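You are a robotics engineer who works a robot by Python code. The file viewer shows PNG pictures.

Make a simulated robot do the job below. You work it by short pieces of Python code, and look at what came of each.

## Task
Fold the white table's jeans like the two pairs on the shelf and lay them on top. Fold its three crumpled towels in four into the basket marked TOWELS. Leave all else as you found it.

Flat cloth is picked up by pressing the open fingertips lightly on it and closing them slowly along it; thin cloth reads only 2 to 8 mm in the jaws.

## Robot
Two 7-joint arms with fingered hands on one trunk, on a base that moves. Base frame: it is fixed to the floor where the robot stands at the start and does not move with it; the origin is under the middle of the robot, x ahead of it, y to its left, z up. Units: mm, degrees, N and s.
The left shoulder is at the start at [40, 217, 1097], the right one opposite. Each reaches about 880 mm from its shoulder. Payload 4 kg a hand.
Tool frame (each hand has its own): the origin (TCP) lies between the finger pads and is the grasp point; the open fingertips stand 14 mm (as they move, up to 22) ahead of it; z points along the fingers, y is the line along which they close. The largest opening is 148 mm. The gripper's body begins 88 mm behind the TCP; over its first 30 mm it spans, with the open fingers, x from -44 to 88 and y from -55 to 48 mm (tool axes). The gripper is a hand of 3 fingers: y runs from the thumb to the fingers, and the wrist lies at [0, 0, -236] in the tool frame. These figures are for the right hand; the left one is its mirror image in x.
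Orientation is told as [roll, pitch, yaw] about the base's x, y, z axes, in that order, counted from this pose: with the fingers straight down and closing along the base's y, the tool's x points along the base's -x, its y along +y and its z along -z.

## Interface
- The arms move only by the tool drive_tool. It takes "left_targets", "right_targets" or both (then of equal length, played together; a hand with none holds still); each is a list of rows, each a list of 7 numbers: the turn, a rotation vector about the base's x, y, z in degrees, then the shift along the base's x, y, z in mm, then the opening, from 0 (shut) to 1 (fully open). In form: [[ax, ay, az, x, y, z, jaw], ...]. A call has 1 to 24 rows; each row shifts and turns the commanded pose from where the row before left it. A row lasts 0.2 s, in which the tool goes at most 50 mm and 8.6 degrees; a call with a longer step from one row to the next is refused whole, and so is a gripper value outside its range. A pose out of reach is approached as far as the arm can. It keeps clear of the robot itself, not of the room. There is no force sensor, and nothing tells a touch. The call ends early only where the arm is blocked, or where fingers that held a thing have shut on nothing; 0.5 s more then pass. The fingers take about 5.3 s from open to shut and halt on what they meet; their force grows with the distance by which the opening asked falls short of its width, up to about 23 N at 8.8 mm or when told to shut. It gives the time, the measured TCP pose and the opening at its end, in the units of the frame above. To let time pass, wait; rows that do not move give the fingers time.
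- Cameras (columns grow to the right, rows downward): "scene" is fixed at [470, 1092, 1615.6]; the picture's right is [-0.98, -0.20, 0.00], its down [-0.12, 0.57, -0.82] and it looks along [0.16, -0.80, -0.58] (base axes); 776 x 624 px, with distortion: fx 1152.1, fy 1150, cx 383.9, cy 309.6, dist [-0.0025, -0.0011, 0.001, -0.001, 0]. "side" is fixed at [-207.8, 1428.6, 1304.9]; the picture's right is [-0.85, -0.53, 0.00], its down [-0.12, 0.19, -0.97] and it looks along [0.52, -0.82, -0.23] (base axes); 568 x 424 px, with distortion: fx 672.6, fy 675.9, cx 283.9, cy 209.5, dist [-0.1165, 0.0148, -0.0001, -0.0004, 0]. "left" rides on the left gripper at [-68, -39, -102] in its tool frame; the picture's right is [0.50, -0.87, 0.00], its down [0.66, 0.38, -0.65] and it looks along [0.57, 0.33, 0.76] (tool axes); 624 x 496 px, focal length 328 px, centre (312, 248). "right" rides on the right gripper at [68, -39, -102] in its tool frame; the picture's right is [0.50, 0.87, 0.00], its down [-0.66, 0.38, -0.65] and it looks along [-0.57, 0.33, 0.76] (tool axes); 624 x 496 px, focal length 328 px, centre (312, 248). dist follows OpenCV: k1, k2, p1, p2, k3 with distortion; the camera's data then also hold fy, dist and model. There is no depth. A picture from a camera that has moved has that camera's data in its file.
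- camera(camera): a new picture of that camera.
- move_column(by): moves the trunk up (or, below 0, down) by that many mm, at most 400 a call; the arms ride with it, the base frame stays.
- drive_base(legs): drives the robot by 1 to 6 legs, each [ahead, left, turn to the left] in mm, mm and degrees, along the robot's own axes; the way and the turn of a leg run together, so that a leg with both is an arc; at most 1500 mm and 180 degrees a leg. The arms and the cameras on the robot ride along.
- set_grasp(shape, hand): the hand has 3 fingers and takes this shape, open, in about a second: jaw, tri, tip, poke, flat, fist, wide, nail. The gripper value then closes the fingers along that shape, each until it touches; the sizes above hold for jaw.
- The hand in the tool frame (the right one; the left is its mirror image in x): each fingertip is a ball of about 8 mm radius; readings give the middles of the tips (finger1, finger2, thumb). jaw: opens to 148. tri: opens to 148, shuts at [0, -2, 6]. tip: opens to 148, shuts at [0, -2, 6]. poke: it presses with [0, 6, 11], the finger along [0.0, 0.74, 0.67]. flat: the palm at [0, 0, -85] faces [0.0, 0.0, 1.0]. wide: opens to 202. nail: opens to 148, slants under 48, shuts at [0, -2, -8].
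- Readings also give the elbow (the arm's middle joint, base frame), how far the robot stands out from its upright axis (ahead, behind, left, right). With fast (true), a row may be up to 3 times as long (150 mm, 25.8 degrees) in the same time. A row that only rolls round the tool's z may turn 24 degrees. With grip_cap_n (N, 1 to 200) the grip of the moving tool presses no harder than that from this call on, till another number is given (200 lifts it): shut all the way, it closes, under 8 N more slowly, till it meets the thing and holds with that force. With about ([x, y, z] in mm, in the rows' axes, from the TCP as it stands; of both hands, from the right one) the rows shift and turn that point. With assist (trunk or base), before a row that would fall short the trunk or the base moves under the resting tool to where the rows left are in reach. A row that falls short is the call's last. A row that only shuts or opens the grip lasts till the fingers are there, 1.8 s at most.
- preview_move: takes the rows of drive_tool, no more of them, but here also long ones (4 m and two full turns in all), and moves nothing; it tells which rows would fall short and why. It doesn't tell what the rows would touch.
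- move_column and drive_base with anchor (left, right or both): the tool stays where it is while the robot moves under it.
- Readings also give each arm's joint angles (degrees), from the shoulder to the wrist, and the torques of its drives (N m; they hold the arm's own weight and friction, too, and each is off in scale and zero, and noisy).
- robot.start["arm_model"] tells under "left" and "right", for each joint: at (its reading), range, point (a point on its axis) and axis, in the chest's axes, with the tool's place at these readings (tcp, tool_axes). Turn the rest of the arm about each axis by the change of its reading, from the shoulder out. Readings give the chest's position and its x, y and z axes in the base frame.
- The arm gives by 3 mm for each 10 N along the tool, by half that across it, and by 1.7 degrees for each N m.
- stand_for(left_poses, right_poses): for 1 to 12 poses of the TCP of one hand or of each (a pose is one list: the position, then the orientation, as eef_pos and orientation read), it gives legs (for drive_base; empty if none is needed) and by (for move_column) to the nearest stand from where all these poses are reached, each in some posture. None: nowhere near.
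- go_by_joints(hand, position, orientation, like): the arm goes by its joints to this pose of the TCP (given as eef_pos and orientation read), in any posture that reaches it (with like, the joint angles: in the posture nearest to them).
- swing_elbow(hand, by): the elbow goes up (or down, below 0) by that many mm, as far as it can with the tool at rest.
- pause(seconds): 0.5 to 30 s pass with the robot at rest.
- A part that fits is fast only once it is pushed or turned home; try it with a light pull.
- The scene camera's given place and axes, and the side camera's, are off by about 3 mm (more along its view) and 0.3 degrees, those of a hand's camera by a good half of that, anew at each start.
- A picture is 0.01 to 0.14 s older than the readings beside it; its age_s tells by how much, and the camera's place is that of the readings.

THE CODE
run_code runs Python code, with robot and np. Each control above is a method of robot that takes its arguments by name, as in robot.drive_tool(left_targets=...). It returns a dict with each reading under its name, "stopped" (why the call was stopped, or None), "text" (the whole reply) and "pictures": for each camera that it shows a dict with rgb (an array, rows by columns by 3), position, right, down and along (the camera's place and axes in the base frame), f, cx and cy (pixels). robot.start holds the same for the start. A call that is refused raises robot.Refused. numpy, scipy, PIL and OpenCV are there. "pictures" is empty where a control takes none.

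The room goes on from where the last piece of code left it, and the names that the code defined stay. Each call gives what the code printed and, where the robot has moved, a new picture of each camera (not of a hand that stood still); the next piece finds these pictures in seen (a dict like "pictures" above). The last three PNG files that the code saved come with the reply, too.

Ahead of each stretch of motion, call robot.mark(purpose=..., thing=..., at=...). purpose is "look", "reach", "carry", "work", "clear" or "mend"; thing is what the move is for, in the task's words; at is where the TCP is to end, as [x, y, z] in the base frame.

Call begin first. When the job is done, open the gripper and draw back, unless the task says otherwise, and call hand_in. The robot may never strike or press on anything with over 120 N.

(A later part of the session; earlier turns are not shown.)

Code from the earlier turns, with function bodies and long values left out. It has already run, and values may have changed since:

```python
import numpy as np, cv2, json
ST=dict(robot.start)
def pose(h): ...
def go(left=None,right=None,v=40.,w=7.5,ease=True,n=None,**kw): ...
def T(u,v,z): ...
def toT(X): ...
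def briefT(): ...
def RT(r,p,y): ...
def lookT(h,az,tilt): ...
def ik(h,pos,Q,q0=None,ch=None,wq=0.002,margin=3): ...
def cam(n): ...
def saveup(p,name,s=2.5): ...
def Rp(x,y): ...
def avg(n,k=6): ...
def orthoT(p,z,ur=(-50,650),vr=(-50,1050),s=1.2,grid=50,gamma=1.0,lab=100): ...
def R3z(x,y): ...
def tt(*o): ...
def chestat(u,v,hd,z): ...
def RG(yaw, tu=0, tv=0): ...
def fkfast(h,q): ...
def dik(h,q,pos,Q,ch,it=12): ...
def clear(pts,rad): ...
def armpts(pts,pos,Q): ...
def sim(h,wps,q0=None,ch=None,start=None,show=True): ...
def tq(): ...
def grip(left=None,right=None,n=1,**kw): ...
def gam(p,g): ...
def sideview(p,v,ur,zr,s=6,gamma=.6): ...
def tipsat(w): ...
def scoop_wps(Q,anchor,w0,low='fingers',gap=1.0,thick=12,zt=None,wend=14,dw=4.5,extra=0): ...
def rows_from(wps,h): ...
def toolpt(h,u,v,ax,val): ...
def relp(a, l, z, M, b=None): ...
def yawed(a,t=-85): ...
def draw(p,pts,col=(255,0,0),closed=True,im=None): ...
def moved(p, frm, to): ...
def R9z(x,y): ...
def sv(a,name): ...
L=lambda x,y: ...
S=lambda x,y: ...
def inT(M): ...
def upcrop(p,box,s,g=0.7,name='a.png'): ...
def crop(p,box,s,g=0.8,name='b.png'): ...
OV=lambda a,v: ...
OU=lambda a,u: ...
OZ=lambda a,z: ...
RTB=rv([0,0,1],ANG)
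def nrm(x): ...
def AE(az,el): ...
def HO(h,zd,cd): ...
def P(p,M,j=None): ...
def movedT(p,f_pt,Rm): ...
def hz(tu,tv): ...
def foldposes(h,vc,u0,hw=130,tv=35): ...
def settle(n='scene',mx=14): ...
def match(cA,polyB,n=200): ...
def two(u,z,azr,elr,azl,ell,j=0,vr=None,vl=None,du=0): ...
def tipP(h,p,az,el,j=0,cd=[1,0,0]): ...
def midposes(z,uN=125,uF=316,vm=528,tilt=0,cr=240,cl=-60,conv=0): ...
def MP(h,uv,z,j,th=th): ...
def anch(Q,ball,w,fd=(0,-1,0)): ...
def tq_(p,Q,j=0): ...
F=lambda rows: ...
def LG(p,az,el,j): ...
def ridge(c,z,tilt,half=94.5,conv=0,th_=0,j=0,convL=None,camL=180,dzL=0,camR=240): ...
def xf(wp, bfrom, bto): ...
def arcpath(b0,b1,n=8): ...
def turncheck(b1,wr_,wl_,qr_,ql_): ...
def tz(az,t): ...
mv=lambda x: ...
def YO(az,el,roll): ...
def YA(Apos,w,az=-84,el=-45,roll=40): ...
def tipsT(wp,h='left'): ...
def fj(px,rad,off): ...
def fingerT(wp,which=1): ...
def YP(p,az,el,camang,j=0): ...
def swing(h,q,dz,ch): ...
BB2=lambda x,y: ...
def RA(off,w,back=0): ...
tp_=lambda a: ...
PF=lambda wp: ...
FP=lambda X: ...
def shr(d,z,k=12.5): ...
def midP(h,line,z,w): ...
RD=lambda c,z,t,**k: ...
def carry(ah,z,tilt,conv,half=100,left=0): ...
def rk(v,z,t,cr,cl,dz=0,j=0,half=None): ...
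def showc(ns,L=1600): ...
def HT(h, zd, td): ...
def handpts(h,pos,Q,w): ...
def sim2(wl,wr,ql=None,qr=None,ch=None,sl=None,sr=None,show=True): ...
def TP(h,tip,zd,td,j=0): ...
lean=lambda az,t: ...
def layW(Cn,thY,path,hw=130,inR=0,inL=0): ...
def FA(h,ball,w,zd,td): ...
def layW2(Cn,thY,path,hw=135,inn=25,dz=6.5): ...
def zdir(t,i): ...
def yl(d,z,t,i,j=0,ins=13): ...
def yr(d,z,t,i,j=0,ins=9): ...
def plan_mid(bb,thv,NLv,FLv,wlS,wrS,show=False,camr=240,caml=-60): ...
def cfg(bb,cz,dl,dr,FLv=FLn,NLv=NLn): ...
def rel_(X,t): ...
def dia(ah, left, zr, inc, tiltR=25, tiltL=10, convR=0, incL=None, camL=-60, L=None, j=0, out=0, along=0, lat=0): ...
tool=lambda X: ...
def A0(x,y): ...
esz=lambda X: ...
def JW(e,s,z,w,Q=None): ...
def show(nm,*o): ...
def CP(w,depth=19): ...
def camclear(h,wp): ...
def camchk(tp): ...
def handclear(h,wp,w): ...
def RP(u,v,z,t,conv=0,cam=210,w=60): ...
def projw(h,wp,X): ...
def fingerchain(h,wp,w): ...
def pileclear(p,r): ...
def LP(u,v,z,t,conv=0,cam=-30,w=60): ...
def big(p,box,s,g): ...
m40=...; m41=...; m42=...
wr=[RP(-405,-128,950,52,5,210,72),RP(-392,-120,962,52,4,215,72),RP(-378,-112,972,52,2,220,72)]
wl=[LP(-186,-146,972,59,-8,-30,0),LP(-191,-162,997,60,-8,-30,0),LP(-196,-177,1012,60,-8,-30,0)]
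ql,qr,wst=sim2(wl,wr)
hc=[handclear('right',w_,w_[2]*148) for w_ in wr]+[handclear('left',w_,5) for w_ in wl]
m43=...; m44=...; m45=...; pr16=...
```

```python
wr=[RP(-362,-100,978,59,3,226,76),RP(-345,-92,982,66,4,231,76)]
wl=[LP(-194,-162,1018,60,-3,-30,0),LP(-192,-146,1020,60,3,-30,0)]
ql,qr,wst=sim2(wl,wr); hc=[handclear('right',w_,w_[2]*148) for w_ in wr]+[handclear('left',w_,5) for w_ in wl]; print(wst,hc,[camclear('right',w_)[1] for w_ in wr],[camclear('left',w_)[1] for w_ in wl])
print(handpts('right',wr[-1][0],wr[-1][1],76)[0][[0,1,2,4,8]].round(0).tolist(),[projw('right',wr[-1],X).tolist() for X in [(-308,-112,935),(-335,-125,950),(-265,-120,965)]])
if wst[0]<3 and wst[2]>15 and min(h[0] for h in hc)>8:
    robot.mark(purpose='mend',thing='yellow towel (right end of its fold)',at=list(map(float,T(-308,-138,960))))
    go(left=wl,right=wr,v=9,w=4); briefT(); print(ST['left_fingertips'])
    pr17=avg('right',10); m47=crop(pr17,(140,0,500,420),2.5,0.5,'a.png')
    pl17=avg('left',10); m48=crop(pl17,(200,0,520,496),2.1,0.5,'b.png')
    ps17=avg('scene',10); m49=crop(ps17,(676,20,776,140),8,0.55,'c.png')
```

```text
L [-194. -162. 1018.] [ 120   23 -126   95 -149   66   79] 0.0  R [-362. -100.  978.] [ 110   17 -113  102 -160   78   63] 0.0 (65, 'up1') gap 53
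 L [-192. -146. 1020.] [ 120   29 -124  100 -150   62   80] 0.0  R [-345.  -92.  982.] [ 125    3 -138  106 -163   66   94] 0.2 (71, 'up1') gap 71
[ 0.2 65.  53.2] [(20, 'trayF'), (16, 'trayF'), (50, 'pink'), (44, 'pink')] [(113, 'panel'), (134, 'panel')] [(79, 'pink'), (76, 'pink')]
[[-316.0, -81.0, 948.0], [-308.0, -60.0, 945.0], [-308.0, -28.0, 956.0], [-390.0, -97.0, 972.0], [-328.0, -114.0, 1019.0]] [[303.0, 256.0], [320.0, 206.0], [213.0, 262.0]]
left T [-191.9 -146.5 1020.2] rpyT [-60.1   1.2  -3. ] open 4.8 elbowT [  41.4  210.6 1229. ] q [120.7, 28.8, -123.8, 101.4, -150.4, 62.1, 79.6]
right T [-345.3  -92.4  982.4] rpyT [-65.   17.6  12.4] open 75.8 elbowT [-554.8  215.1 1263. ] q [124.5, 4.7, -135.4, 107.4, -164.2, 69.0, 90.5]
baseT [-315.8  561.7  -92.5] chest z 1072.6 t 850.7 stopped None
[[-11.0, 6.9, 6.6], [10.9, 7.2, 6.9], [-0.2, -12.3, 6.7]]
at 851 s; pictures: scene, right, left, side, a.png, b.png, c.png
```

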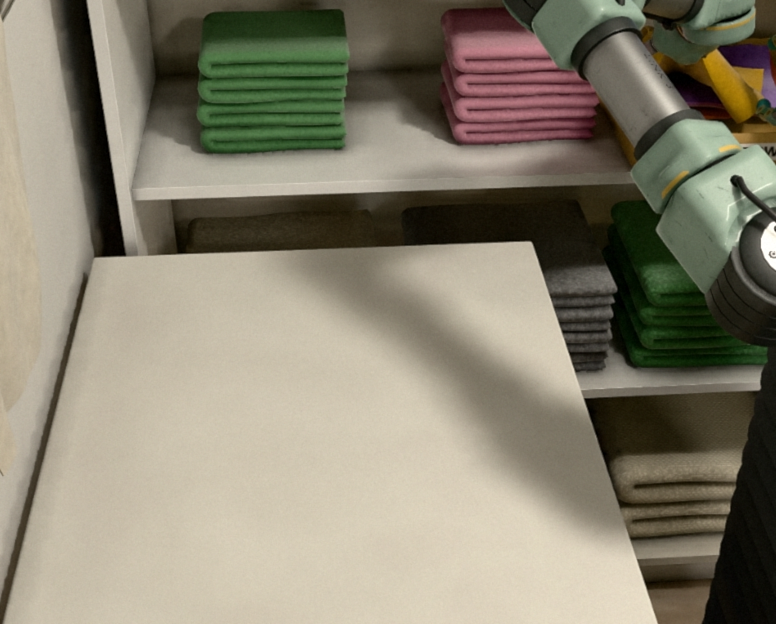

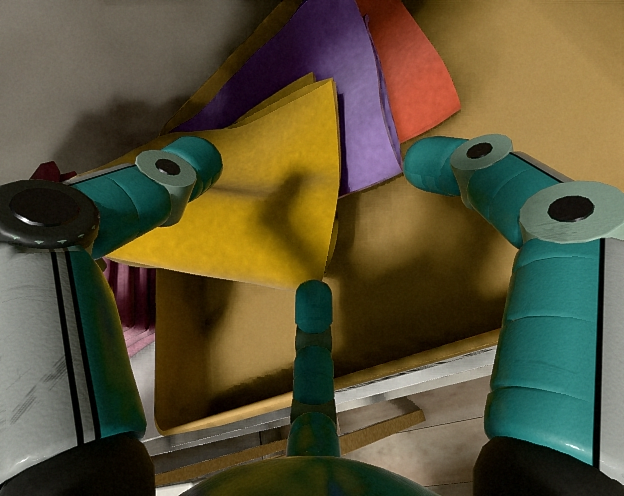

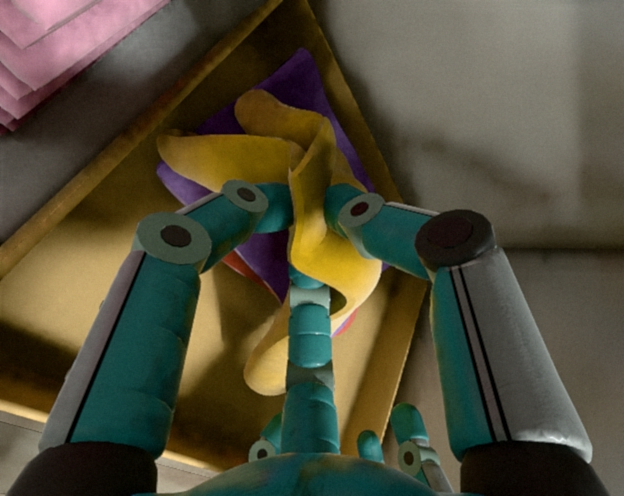

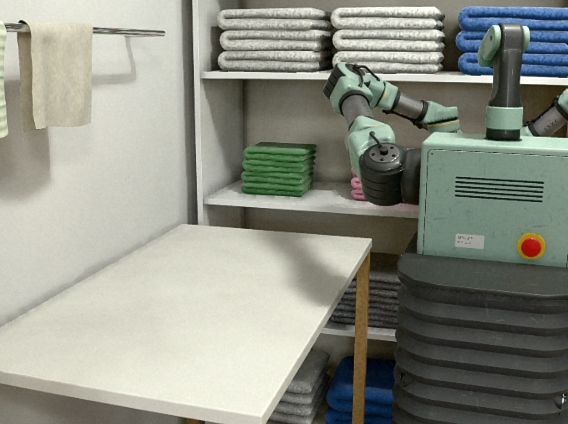

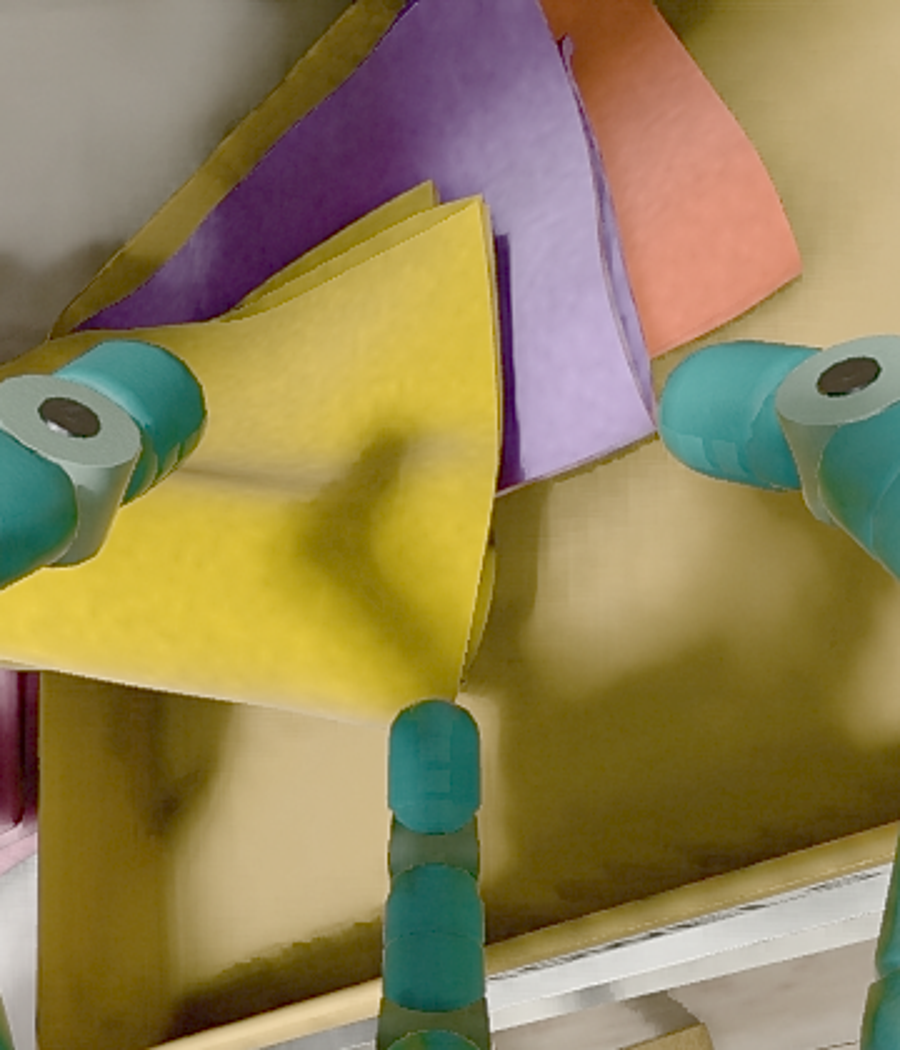

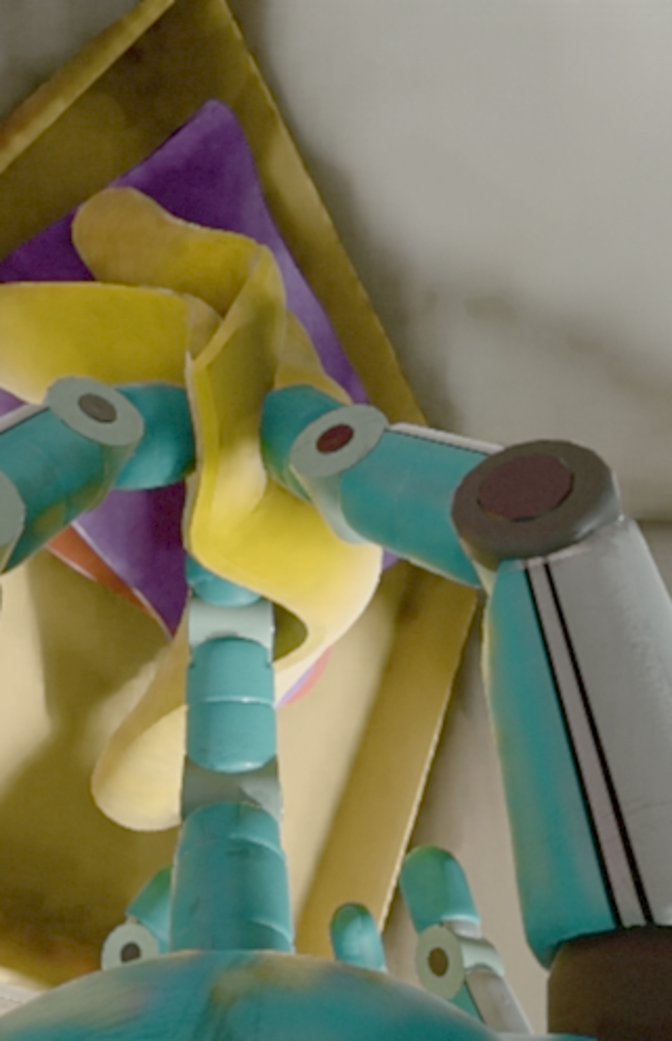

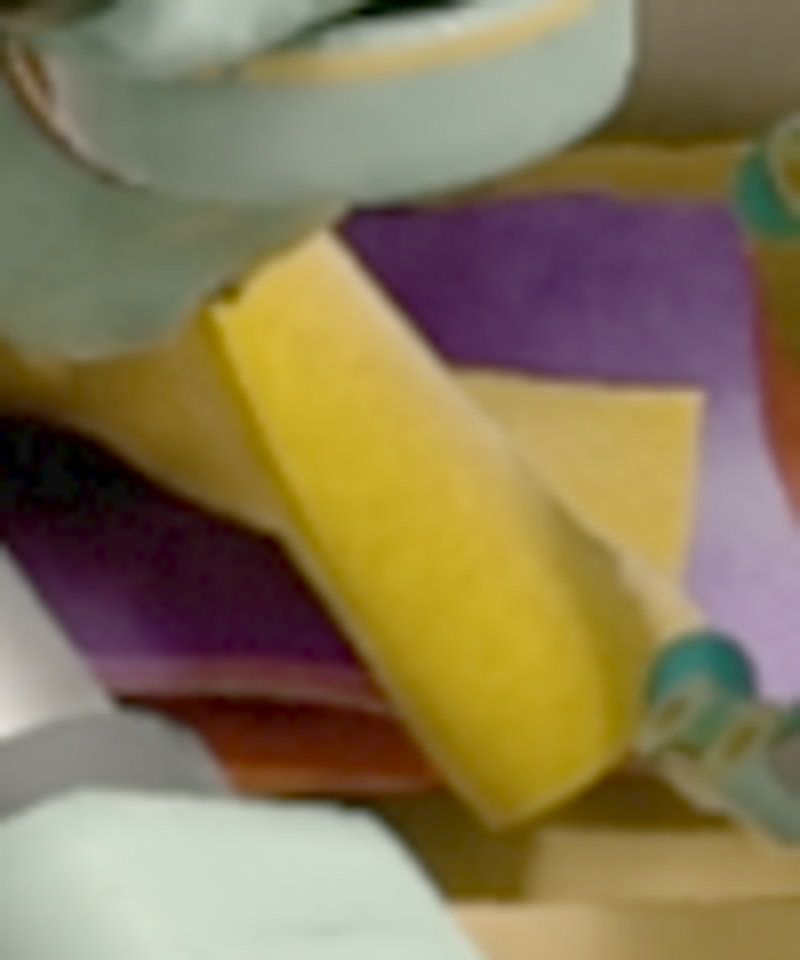

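```python
print('fold end',tt(m49(497,828),m48(97,795)),tt(m49(497,828),m47(450,730)))
Bf=m49
for c in [(5,662),(130,682),(250,703),(380,722)]:
    print('lip',c,match(m47(*c),[(212,320),(260,440),(320,560),(400,690),(460,785),(497,828)]))
for c in [(460,690),(475,610),(490,530),(499,450),(497,330)]:
    print('L1 edge',c,match(m47(*c),[(702,395),(688,560),(700,620),(665,700),(630,750),(560,797),(497,828)]))
for c in [(200,478),(300,487),(400,465)]:
    print('crest',c,match(m47(*c),[(330,230),(440,360),(540,480),(620,555),(690,610)]))
print('L1 corner',tt(m47(482,197),m49(702,395)),'other corner',[OZ(m47(432,182),z).tolist() for z in (915,925,935)])
Bf=m48
print('under',[match(m49(*c),[(186,640),(150,690),(110,745),(93,790)]) for c in [(300,560),(380,680),(450,785)]])
print('lower-left corner',[OZ((pl17,158,140),z).tolist() for z in (915,930,945)])
```

```text
fold end (array([-290.7,  -95.3,  918.6]), [0.7, 0.7]) (array([-294.8,  -98.3,  913.1]), [4.0, 4.0])
lip (5, 662) (array([-239.3, -121.1,  993.1]), [0.1, 0.1])
lip (130, 682) (array([-251.8, -115.9,  970.4]), [0.1, 0.1])
lip (250, 703) (array([-266.8, -108.8,  948. ]), [0.1, 0.1])
lip (380, 722) (array([-285.3, -101. ,  923. ]), [0.1, 0.1])
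L1 edge (460, 690) (array([-312.9,  -96.9,  930.3]), [1.5, 1.5])
L1 edge (475, 610) (array([-320.5, -114.8,  925.3]), [0.0, 0.0])
L1 edge (490, 530) (array([-331.1, -130.7,  927.7]), [0.0, 0.0])
L1 edge (499, 450) (array([-340.6, -147. ,  930.7]), [0.0, 0.0])
L1 edge (497, 330) (array([-349.8, -179.4,  930.9]), [0.1, 0.1])
crest (200, 478) (array([-289.3, -148.6,  977.1]), [0.1, 0.1])
crest (300, 487) (array([-304.4, -143.9,  961.5]), [0.1, 0.1])
crest (400, 465) (array([-321.9, -147.1,  945.7]), [0.2, 0.2])
L1 corner (array([-360.6, -209.2,  943.8]), [1.8, 1.8]) other corner [[-340.0, -267.0, 915.0], [-344.0, -252.0, 925.0], [-347.0, -237.0, 935.0]]
under [(array([-261.6, -131.9,  951.7]), [0.0, 0.0]), (array([-275.8, -122.5,  933.3]), [0.0, 0.0]), (array([-288.4, -114.4,  917. ]), [0.0, 0.0])]
lower-left corner [[-149.0, -179.0, 915.0], [-146.0, -171.0, 930.0], [-144.0, -163.0, 945.0]]
at 851 s; pictures: none, as the robot has not moved
```

```python
wr=[RP(-335,-94,984,63,4,231,76),RP(-320,-100,982,61,4,231,76),RP(-304,-110,976,61,4,231,76)]
wl=[LP(-194,-165,1020,60,3,-30,0),LP(-196,-180,1017,60,3,-30,0),LP(-198,-188,1014,60,3,-30,0)]
ql,qr,wst=sim2(wl,wr); hc=[handclear('right',w_,w_[2]*148) for w_ in wr]+[handclear('left',w_,5) for w_ in wl]; print(wst,hc,[camclear('right',w_)[1] for w_ in wr],[camclear('left',w_)[1] for w_ in wl])
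print(handpts('right',wr[-1][0],wr[-1][1],76)[0][[0,1,2,4,8]].round(0).tolist())
if wst[0]<3 and wst[2]>12 and min(h[0] for h in hc)>8:
    go(left=wl,right=wr,v=9,w=4); briefT(); print(ST['left_fingertips'])
    pr18=avg('right',10); m50=crop(pr18,(160,0,520,420),2.5,0.5,'a.png')
    pl18=avg('left',10); m51=crop(pl18,(200,0,520,496),2.1,0.5,'b.png')
    ps18=avg('scene',10); m52=crop(ps18,(676,20,776,140),8,0.55,'c.png')
```

```text
L [-194. -165. 1020.] [ 119   27 -123   95 -148   59   78] 0.0  R [-335.  -94.  984.] [ 124    4 -134  104 -157   64   87] 0.0 (64, 'up1') gap 64
 L [-196. -180. 1017.] [ 117   26 -123   91 -146   57   76] 0.0  R [-320. -100.  982.] [ 124    2 -133  100 -151   62   84] 0.0 (57, 'up1') gap 49
 L [-198. -188. 1014.] [ 116   25 -123   89 -146   56   76] 0.2  R [-304. -110.  976.] [ 122    0 -133   95 -150   61   83] 0.0 (55, 'up1') gap 30
[ 0.2 55.  30.3] [(19, 'trayF'), (20, 'trayF'), (19, 'trayF'), (44, 'pink'), (42, 'pink'), (43, 'pink')] [(144, 'panel'), (146, 'up1'), (152, 'up1')] [(72, 'pink'), (69, 'pink'), (67, 'pink')]
[[-275.0, -96.0, 943.0], [-267.0, -75.0, 942.0], [-267.0, -44.0, 956.0], [-349.0, -115.0, 965.0], [-287.0, -135.0, 1011.0]]
left T [-198.3 -187.9 1013.9] rpyT [-60.    1.7  -2.5] open 4.8 elbowT [  18.2  194.1 1215. ] q [117.0, 25.1, -123.3, 90.2, -146.2, 56.5, 76.8]
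right T [-304.  -109.7  976.1] rpyT [-59.8  16.4  13.8] open 75.8 elbowT [-522.5  208.2 1254. ] q [122.7, -0.3, -132.6, 96.7, -150.5, 61.8, 83.8]
baseT [-315.8  561.7  -92.5] chest z 1073.3 t 853.9 stopped None
[[-11.0, 6.9, 6.6], [10.9, 7.2, 6.9], [-0.2, -12.3, 6.7]]
at 854 s; pictures: scene, right, left, side, a.png, b.png, c.png
```

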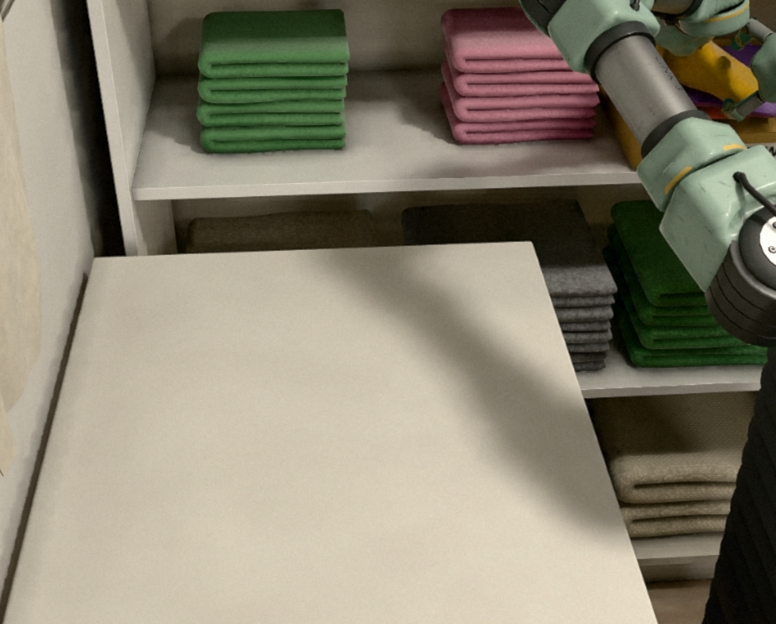

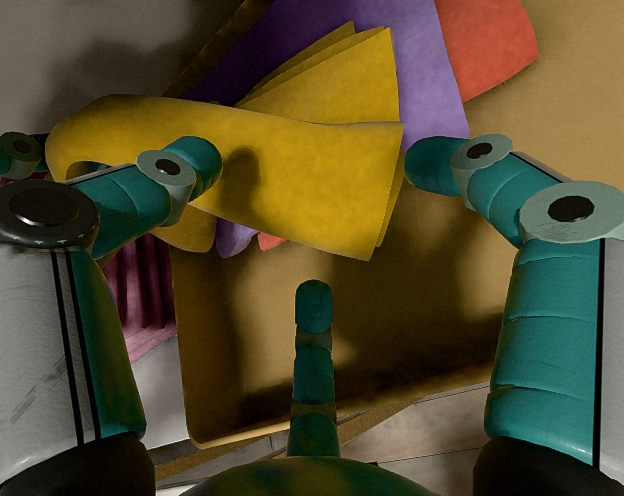

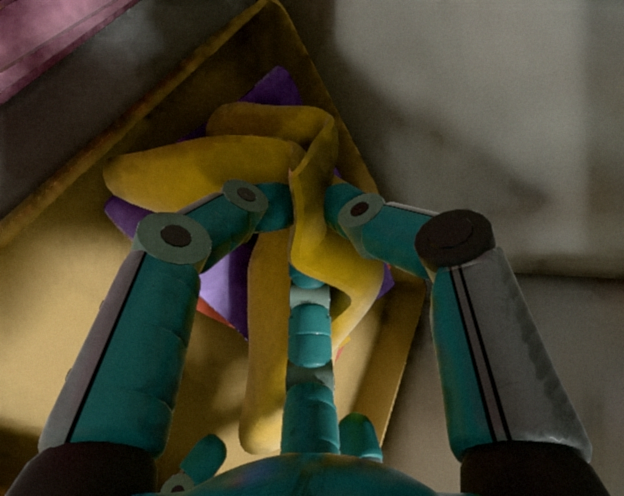

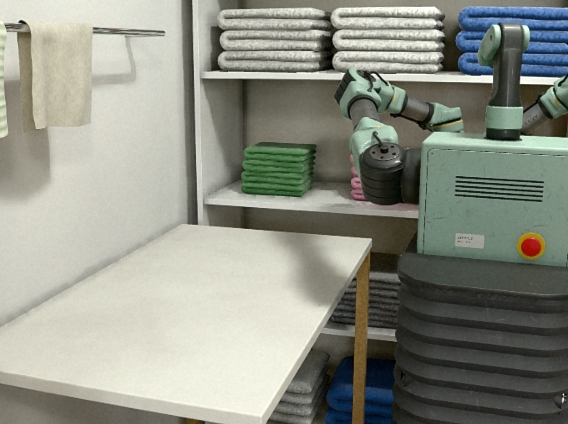

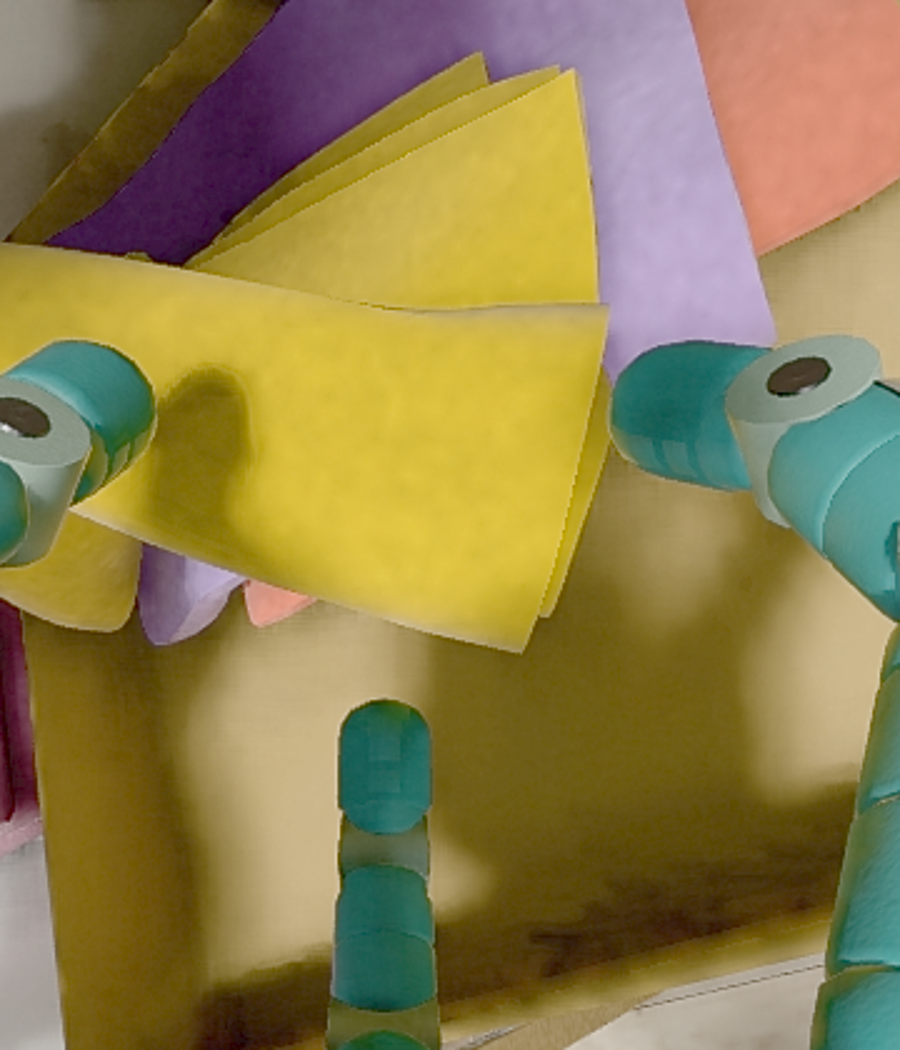

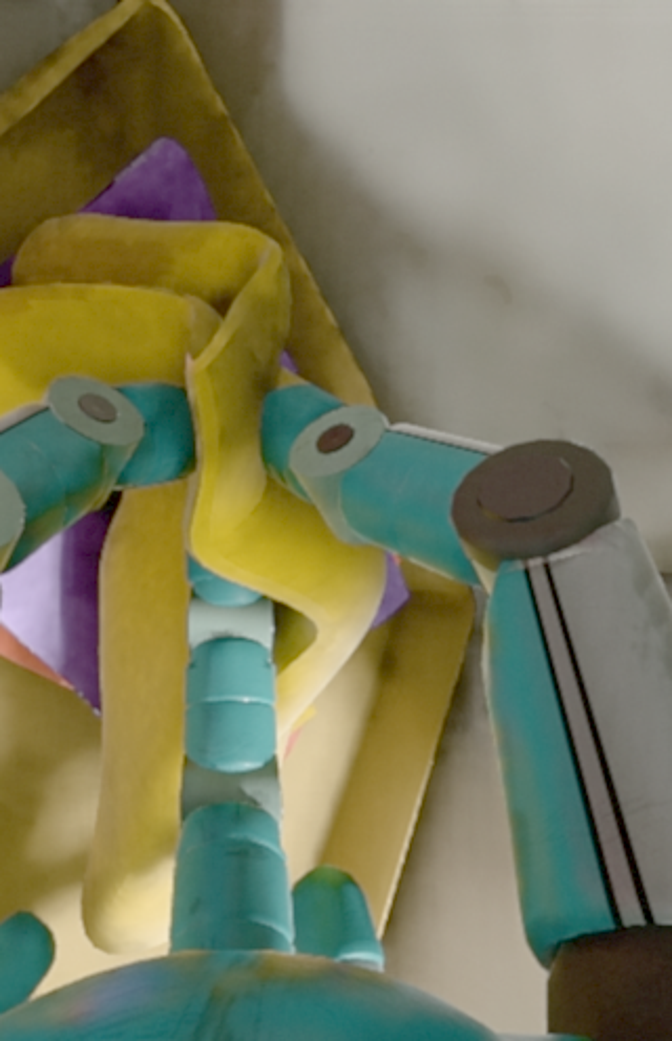

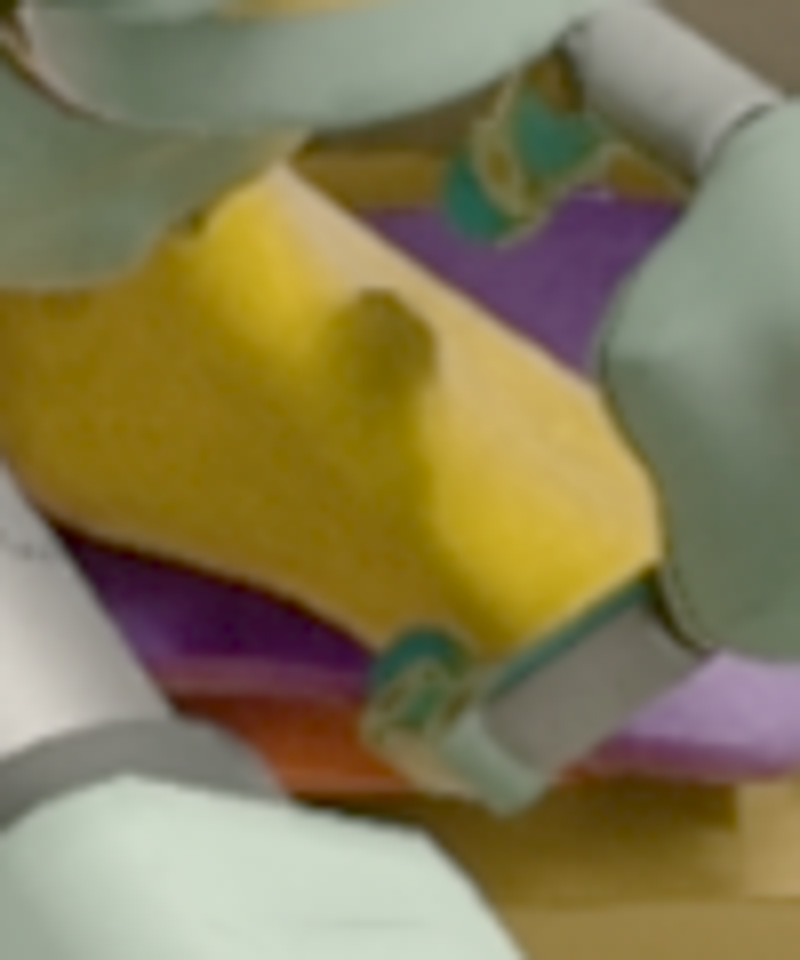

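```python
print('fold end',tt(m50(522,652),m51(110,945)),tt(m50(522,652),m51(90,925)),tt(m50(522,652),m51(150,952)))
Bf=m51
for c in [(75,512),(200,560),(320,602),(430,630),(522,652)]:
    print('lip(L)',c,match(m50(*c),[(120,495),(101,560),(101,720),(95,830),(84,905),(100,943),(170,953)]))
Bf=m52
for c in [(75,512),(200,560),(320,602),(430,630),(522,652)]:
    print('lip(S)',c,match(m50(*c),[(200,260),(290,350),(400,420),(425,500),(480,620),(530,700)]))
for c in [(50,247),(180,268),(300,292),(400,310),(500,304),(608,305)]:
    print('crest',c,match(m50(*c),[(285,165),(400,250),(500,325),(590,385),(760,490)]))
print('under',[ (Bf:=m52,match(m51(*c),[(150,555),(290,595),(380,645),(480,720)]))[1] for c in [(101,560),(101,720),(95,830),(84,905)]])
print('crest end ray',[OZ(m50(608,305),z).tolist() for z in (935,945,955)])
print('far corners',[OZ(m50(*c),z).tolist() for c,z in [((575,70),945),((558,67),938),((482,52),925)]])
```

```text
fold end (array([-307.3, -101.3,  938.9]), [1.0, 1.0]) (array([-304.3, -103.6,  931.2]), [0.6, 0.6]) (array([-311.6, -101.5,  948.8]), [4.5, 4.5])
lip(L) (75, 512) (array([-218.7, -175.3,  963. ]), [0.0, 0.0])
lip(L) (200, 560) (array([-249.3, -147. ,  955.7]), [0.0, 0.0])
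lip(L) (320, 602) (array([-272.1, -126.6,  947.4]), [0.0, 0.0])
lip(L) (430, 630) (array([-289.5, -113.7,  937.1]), [0.0, 0.0])
lip(L) (522, 652) (array([-306.1, -101.4,  936.1]), [0.2, 0.2])
lip(S) (75, 512) (array([-252.4, -146. ,  989.9]), [0.1, 0.1])
lip(S) (200, 560) (array([-271.2, -128.3,  979.8]), [0.2, 0.2])
lip(S) (320, 602) (array([-281.1, -119. ,  960.5]), [0.1, 0.1])
lip(S) (430, 630) (array([-292.1, -111.4,  942.4]), [0.1, 0.1])
lip(S) (522, 652) (array([-300.6, -105.6,  933.4]), [5.0, 5.0])
crest (50, 247) (array([-269.3, -192.5,  999.7]), [1.5, 1.5])
crest (180, 268) (array([-287.7, -181.2,  987.3]), [0.0, 0.0])
crest (300, 292) (array([-305.1, -167.4,  977. ]), [0.1, 0.1])
crest (400, 310) (array([-319.1, -156.2,  970. ]), [0.3, 0.3])
crest (500, 304) (array([-333.9, -150.2,  962.5]), [0.0, 0.0])
crest (608, 305) (array([-347.2, -144.2,  955.5]), [1.8, 1.8])
under [(array([-254.1, -198.6,  919. ]), [6.4, 6.4]), (array([-263.7, -153.2,  937. ]), [0.1, 0.1]), (array([-295.5, -127.5,  923.8]), [0.0, 0.0]), (array([-290.9, -108.4,  934.2]), [2.9, 2.9])]
crest end ray [[-347.0, -158.0, 935.0], [-348.0, -150.0, 945.0], [-348.0, -143.0, 955.0]]
far corners [[-361.0, -202.0, 945.0], [-359.0, -214.0, 938.0], [-346.0, -251.0, 925.0]]
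at 854 s; pictures: none, as the robot has not moved
```

```python
def F1(tip,t,conv,cam,w):
    Q=RP(0,0,0,t,conv,cam)[1]; r_=8+w/2
    return (T(*tip)-Q@np.array([-0.866*r_,0.5*r_,6.]),Q,w/148)
pL=pose('left'); Lh=(pL[0],pL[1],0)
wr=[F1((-271,-103,940),61,4,231,86),F1((-269,-111,932),61,4,231,96),F1((-269,-121,925),61,4,231,96),F1((-280,-136,925),62,4,232,96),F1((-292,-149,927),63,3,233,96),F1((-303,-156,940),64,2,236,96)]
ql,qr,wst=sim2([Lh]*len(wr),wr); hc=[handclear('right',w_,w_[2]*148) for w_ in wr]; print(wst,hc,[camclear('right',w_)[1] for w_ in wr])
for w_ in wr: print(handpts('right',w_[0],w_[1],w_[2]*148)[0][[0,4,8]].round(0).tolist())
if wst[0]<3 and wst[2]>12 and wst[1]>20 and min(h[0] for h in hc)>6:
    go(right=wr,v=7,w=4); briefT(); print(ST['right_fingertips'])
    pr19=avg('right',10); m53=crop(pr19,(160,0,520,420),2.5,0.5,'a.png')
    pl19=avg('left',10); m54=crop(pl19,(180,200,460,496),3.4,0.5,'b.png')
    ps19=avg('scene',10); m55=crop(ps19,(676,20,776,140),8,0.55,'c.png')
```

```text
L [-198. -188. 1014.] [ 116   25 -123   89 -146   56   77] 0.1  R [-303. -119.  977.] [ 121   -1 -133   93 -149   60   82] 0.0 (55, 'up1') gap 29
 L [-198. -188. 1014.] [ 116   25 -123   89 -146   56   77] 0.1  R [-305. -129.  972.] [ 120   -1 -133   91 -149   58   81] 0.0 (55, 'up1') gap 30
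 L [-198. -188. 1014.] [ 116   25 -123   89 -146   56   77] 0.1  R [-305. -139.  965.] [ 118   -1 -133   88 -149   57   81] 0.0 (55, 'up1') gap 32
 L [-198. -188. 1014.] [ 116   25 -123   89 -146   56   77] 0.1  R [-315. -154.  966.] [ 117    0 -134   86 -150   55   80] 0.0 (55, 'up1') gap 40
 L [-198. -188. 1014.] [ 116   25 -123   89 -146   56   77] 0.1  R [-326. -166.  969.] [ 117    0 -135   84 -150   54   79] 0.0 (55, 'up1') gap 45
 L [-198. -188. 1014.] [ 116   25 -123   89 -146   56   77] 0.1  R [-334. -172.  984.] [ 119    0 -136   83 -148   53   76] 0.0 (55, 'up1') gap 45
[ 0.1 55.  28.8] [(22, 'trayF'), (19, 'trayF'), (17, 'trayF'), (27, 'trayF'), (38, 'trayF'), (50, 'trayF')] [(152, 'up1'), (154, 'trayF'), (148, 'trayF'), (152, 'trayF'), (156, 'panel'), (143, 'up1')]
[[-271.0, -103.0, 940.0], [-353.0, -123.0, 965.0], [-285.0, -146.0, 1016.0]]
[[-269.0, -111.0, 932.0], [-359.0, -133.0, 959.0], [-284.0, -158.0, 1015.0]]
[[-269.0, -121.0, 925.0], [-359.0, -143.0, 952.0], [-284.0, -168.0, 1008.0]]
[[-280.0, -136.0, 925.0], [-370.0, -159.0, 954.0], [-293.0, -182.0, 1009.0]]
[[-292.0, -149.0, 927.0], [-381.0, -170.0, 959.0], [-304.0, -193.0, 1013.0]]
[[-303.0, -156.0, 940.0], [-390.0, -177.0, 977.0], [-310.0, -199.0, 1027.0]]
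left T [-198.2 -187.8 1014.1] rpyT [-60.    1.7  -2.5] open 4.8 elbowT [  18.2  194.1 1215. ] q [117.1, 25.1, -123.3, 90.3, -146.2, 56.6, 76.8]
right T [-334.4 -172.2  983.8] rpyT [-61.5  22.4  13.8] open 95.0 elbowT [-534.4  194.9 1228. ] q [118.1, 1.5, -133.3, 84.6, -149.6, 56.2, 72.6]
baseT [-315.8  561.7  -92.5] chest z 1073.2 t 857.0 stopped None
[[48.0, 27.9, 5.7], [-48.5, 28.2, 6.2], [-0.1, -56.1, 5.8]]
at 857 s; pictures: scene, right, side, a.png, b.png, c.png
```

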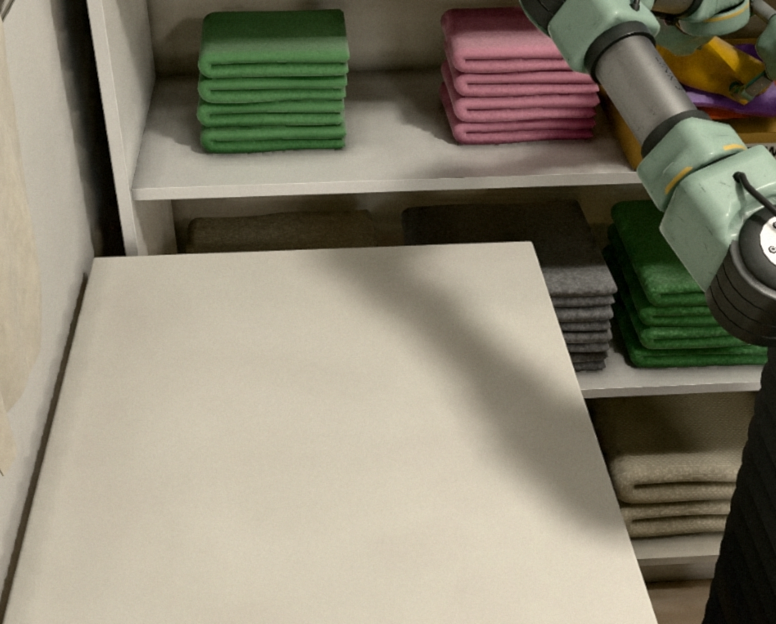

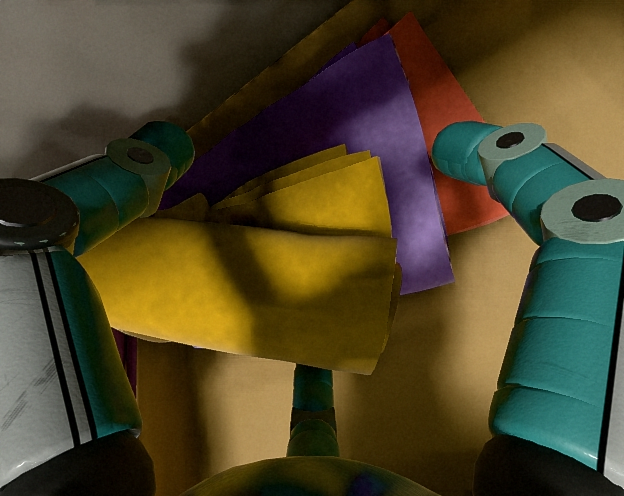

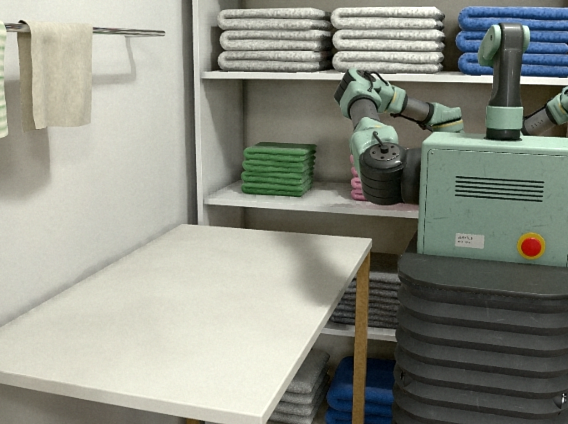

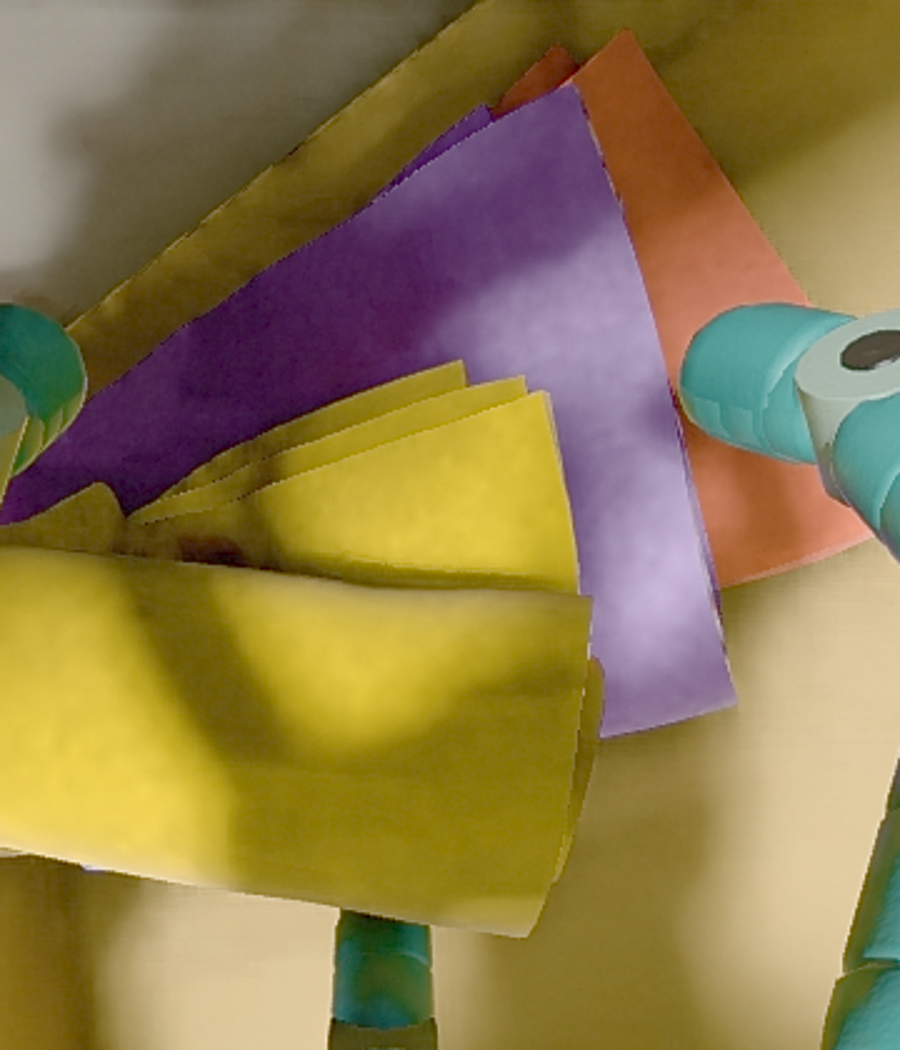

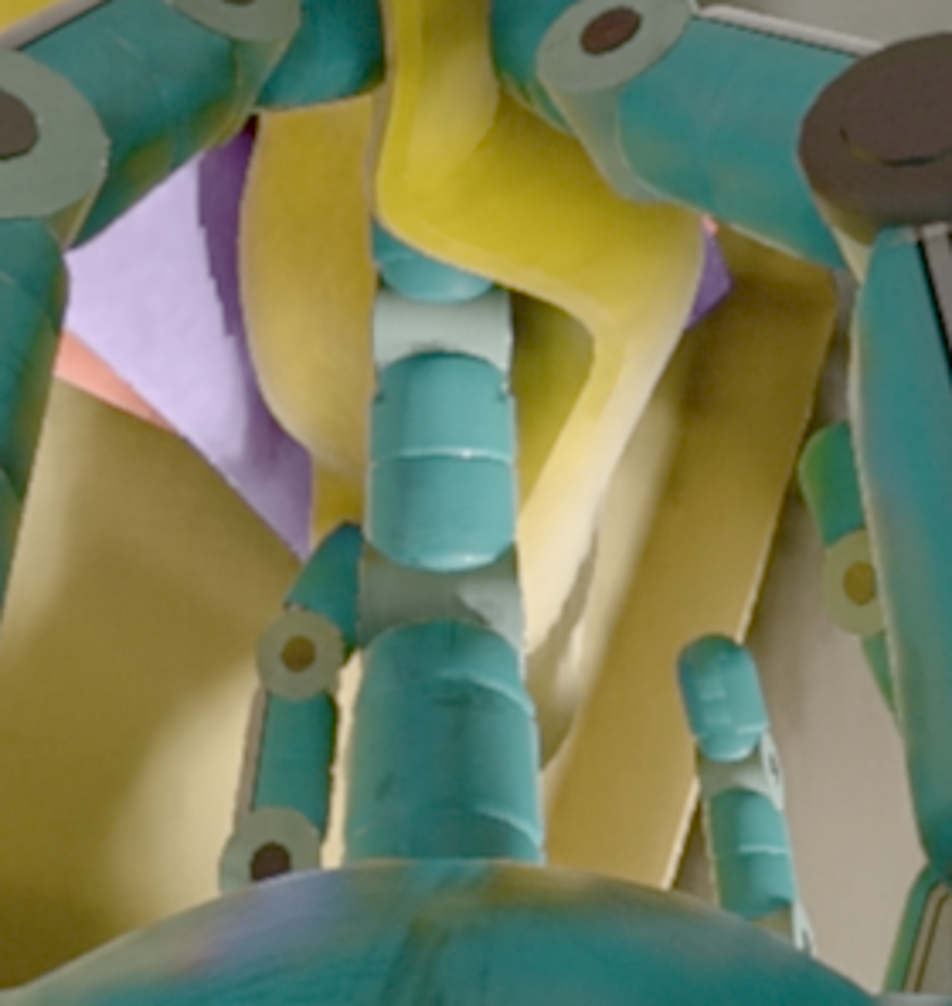

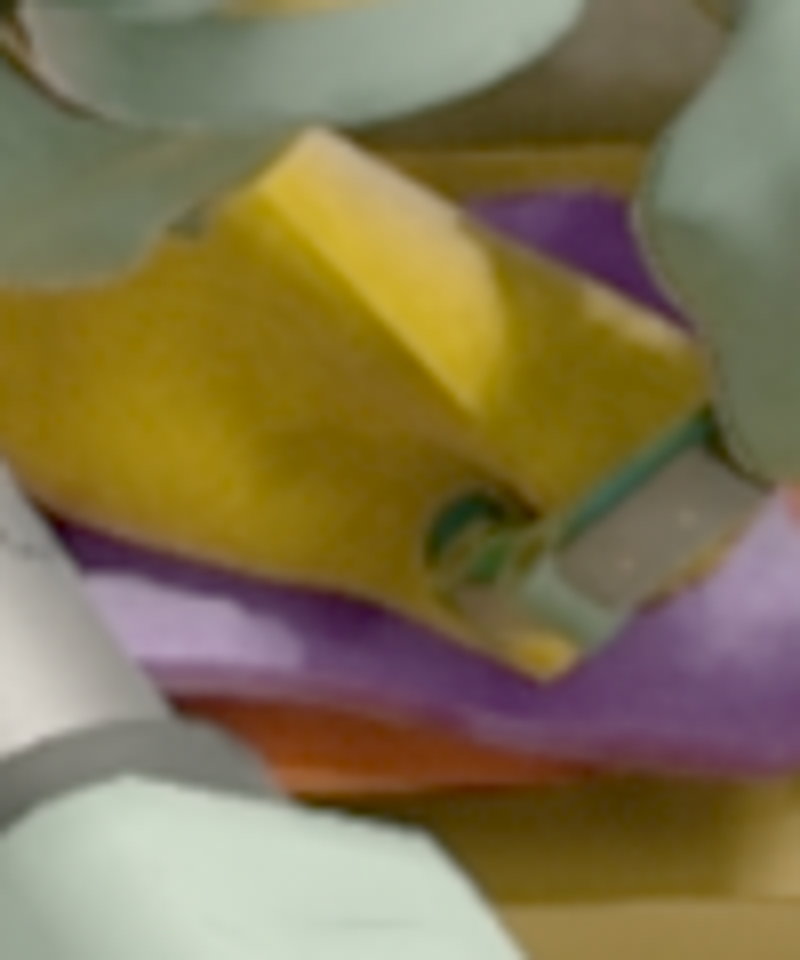

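```python
Bf=m55
LIP=[]
for c in [(5,848),(150,878),(330,908),(450,927),(527,937)]:
    X,e=match(m53(*c),[(262,190),(370,305),(470,415),(545,510),(620,600)]); LIP.append(X); print('lip',c,X,e)
for c in [(5,545),(200,563),(380,587),(590,597)]:
    print('crest',c,match(m53(*c),[(320,130),(470,210),(590,275),(690,335),(790,400)]))
print('low bulge',[OZ(m55(545,680),z).tolist() for z in (910,920,930)])
print('far corners',[OZ(m53(*c),z).tolist() for c,z in [((545,392),948),((524,377),938),((461,360),925)]])
print('purple',OZ(m53(575,87),930),OZ(m53(735,705),900),'orange',OZ(m53(627,30),892))
print(handpts('right',*pose('right'),95)[0][[0,1,2,4,8]].round(0).tolist(),toT(pose('right')[0]))
print('left axes',(RTB.T@pose('left')[1]).round(2))
```

```text
lip (5, 848) [-263.9 -148.5  998.7] [0.1, 0.1]
lip (150, 878) [-279.8 -139.6  983.8] [0.2, 0.2]
lip (330, 908) [-299.8 -129.3  963.2] [0.2, 0.2]
lip (450, 927) [-313.9 -122.1  948.4] [0.1, 0.1]
lip (527, 937) [-320.3 -120.5  944.6] [5.8, 5.8]
crest (5, 545) (array([-276. , -197.5, 1004.1]), [1.8, 1.8])
crest (200, 563) (array([-304.7, -185.9,  990. ]), [0.1, 0.1])
crest (380, 587) (array([-331.1, -172.4,  978.3]), [0.1, 0.1])
crest (590, 597) (array([-357.7, -163.3,  963.7]), [1.9, 1.9])
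low bulge [[-324.0, -169.0, 910.0], [-316.0, -148.0, 920.0], [-307.0, -127.0, 930.0]]
far corners [[-363.0, -213.0, 948.0], [-358.0, -227.0, 938.0], [-344.0, -252.0, 925.0]]
purple [-395. -304.  930.] [-368. -153.  900.] orange [-418. -358.  892.]
[[-303.0, -156.0, 940.0], [-296.0, -135.0, 938.0], [-300.0, -107.0, 956.0], [-390.0, -178.0, 977.0], [-310.0, -199.0, 1026.0]] [-334.4 -172.2  983.8]
left axes [[-1.  -0.  -0.1]
 [ 0.   0.5 -0.9]
 [ 0.  -0.9 -0.5]]
at 857 s; pictures: none, as the robot has not moved
```

```python
wr=[F1((-307,-155,940),66,2,239,90),F1((-313,-153,940),68,1,242,85),F1((-319,-151,940),70,0,246,80)]
wl=[LP(-195,-176,1002,60,1,-30,0),LP(-191,-163,986,60,-1,-30,0),LP(-187,-152,968,60,-3,-30,0)]
ql,qr,wst=sim2(wl,wr); hc=[handclear('right',w_,w_[2]*148) for w_ in wr]+[handclear('left',w_,5) for w_ in wl]; print(wst,hc,[camclear('right',w_)[1] for w_ in wr],[camclear('left',w_)[1] for w_ in wl])
print(handpts('right',wr[-1][0],wr[-1][1],80)[0][[0,1,2,4,8]].round(0).tolist())
if wst[0]<3 and wst[2]>12 and wst[1]>20 and min(h[0] for h in hc)>8:
    go(left=wl,right=wr,v=8,w=3); briefT(); print(ST['left_fingertips'])
    pr20=avg('right',10); m56=crop(pr20,(120,0,480,420),2.5,0.5,'a.png')
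    pl20=avg('left',10); m57=crop(pl20,(200,0,520,496),2.1,0.5,'b.png')
    ps20=avg('scene',10); m58=crop(ps20,(676,20,776,140),8,0.55,'c.png')
```

```text
L [-195. -176. 1002.] [ 117   25 -125   93 -150   60   79] 0.0  R [-334. -169.  984.] [ 118    1 -135   85 -154   57   74] 0.0 (59, 'pink') gap 38
 L [-191. -163.  986.] [ 116   25 -126   96 -154   64   83] 0.0  R [-337. -165.  983.] [ 118    0 -137   87 -157   60   74] 0.0 (62, 'pink') gap 30
 L [-187. -152.  968.] [ 116   24 -128   99 -157   68   86] 0.0  R [-339. -160.  983.] [ 119   -2 -139   89 -160   63   74] 0.0 (59, 'trayF') gap 21
[ 0.  59.  21.2] [(45, 'trayF'), (40, 'trayF'), (36, 'trayF'), (37, 'pink'), (27, 'pink'), (24, 'pink')] [(143, 'up1'), (144, 'up1'), (144, 'up1')] [(57, 'pink'), (47, 'pink'), (43, 'pink')]
[[-319.0, -151.0, 940.0], [-313.0, -130.0, 934.0], [-312.0, -98.0, 943.0], [-386.0, -168.0, 986.0], [-310.0, -179.0, 1018.0]]
left T [-187.7 -151.3  967.8] rpyT [-59.9  -1.5   2.4] open 4.8 elbowT [  14.   190.1 1211. ] q [116.5, 24.1, -128.0, 100.2, -157.7, 68.7, 86.2]
right T [-338.9 -160.3  983.6] rpyT [-66.1  33.5  13.8] open 80.0 elbowT [-520.   198.2 1235. ] q [119.6, -1.2, -138.5, 90.4, -161.3, 64.1, 74.3]
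baseT [-315.8  561.7  -92.5] chest z 1074.0 t 859.4 stopped None
[[-11.0, 6.9, 6.6], [11.0, 7.1, 6.0], [-0.2, -12.3, 6.7]]
at 859 s; pictures: scene, right, left, side, a.png, b.png, c.png
```

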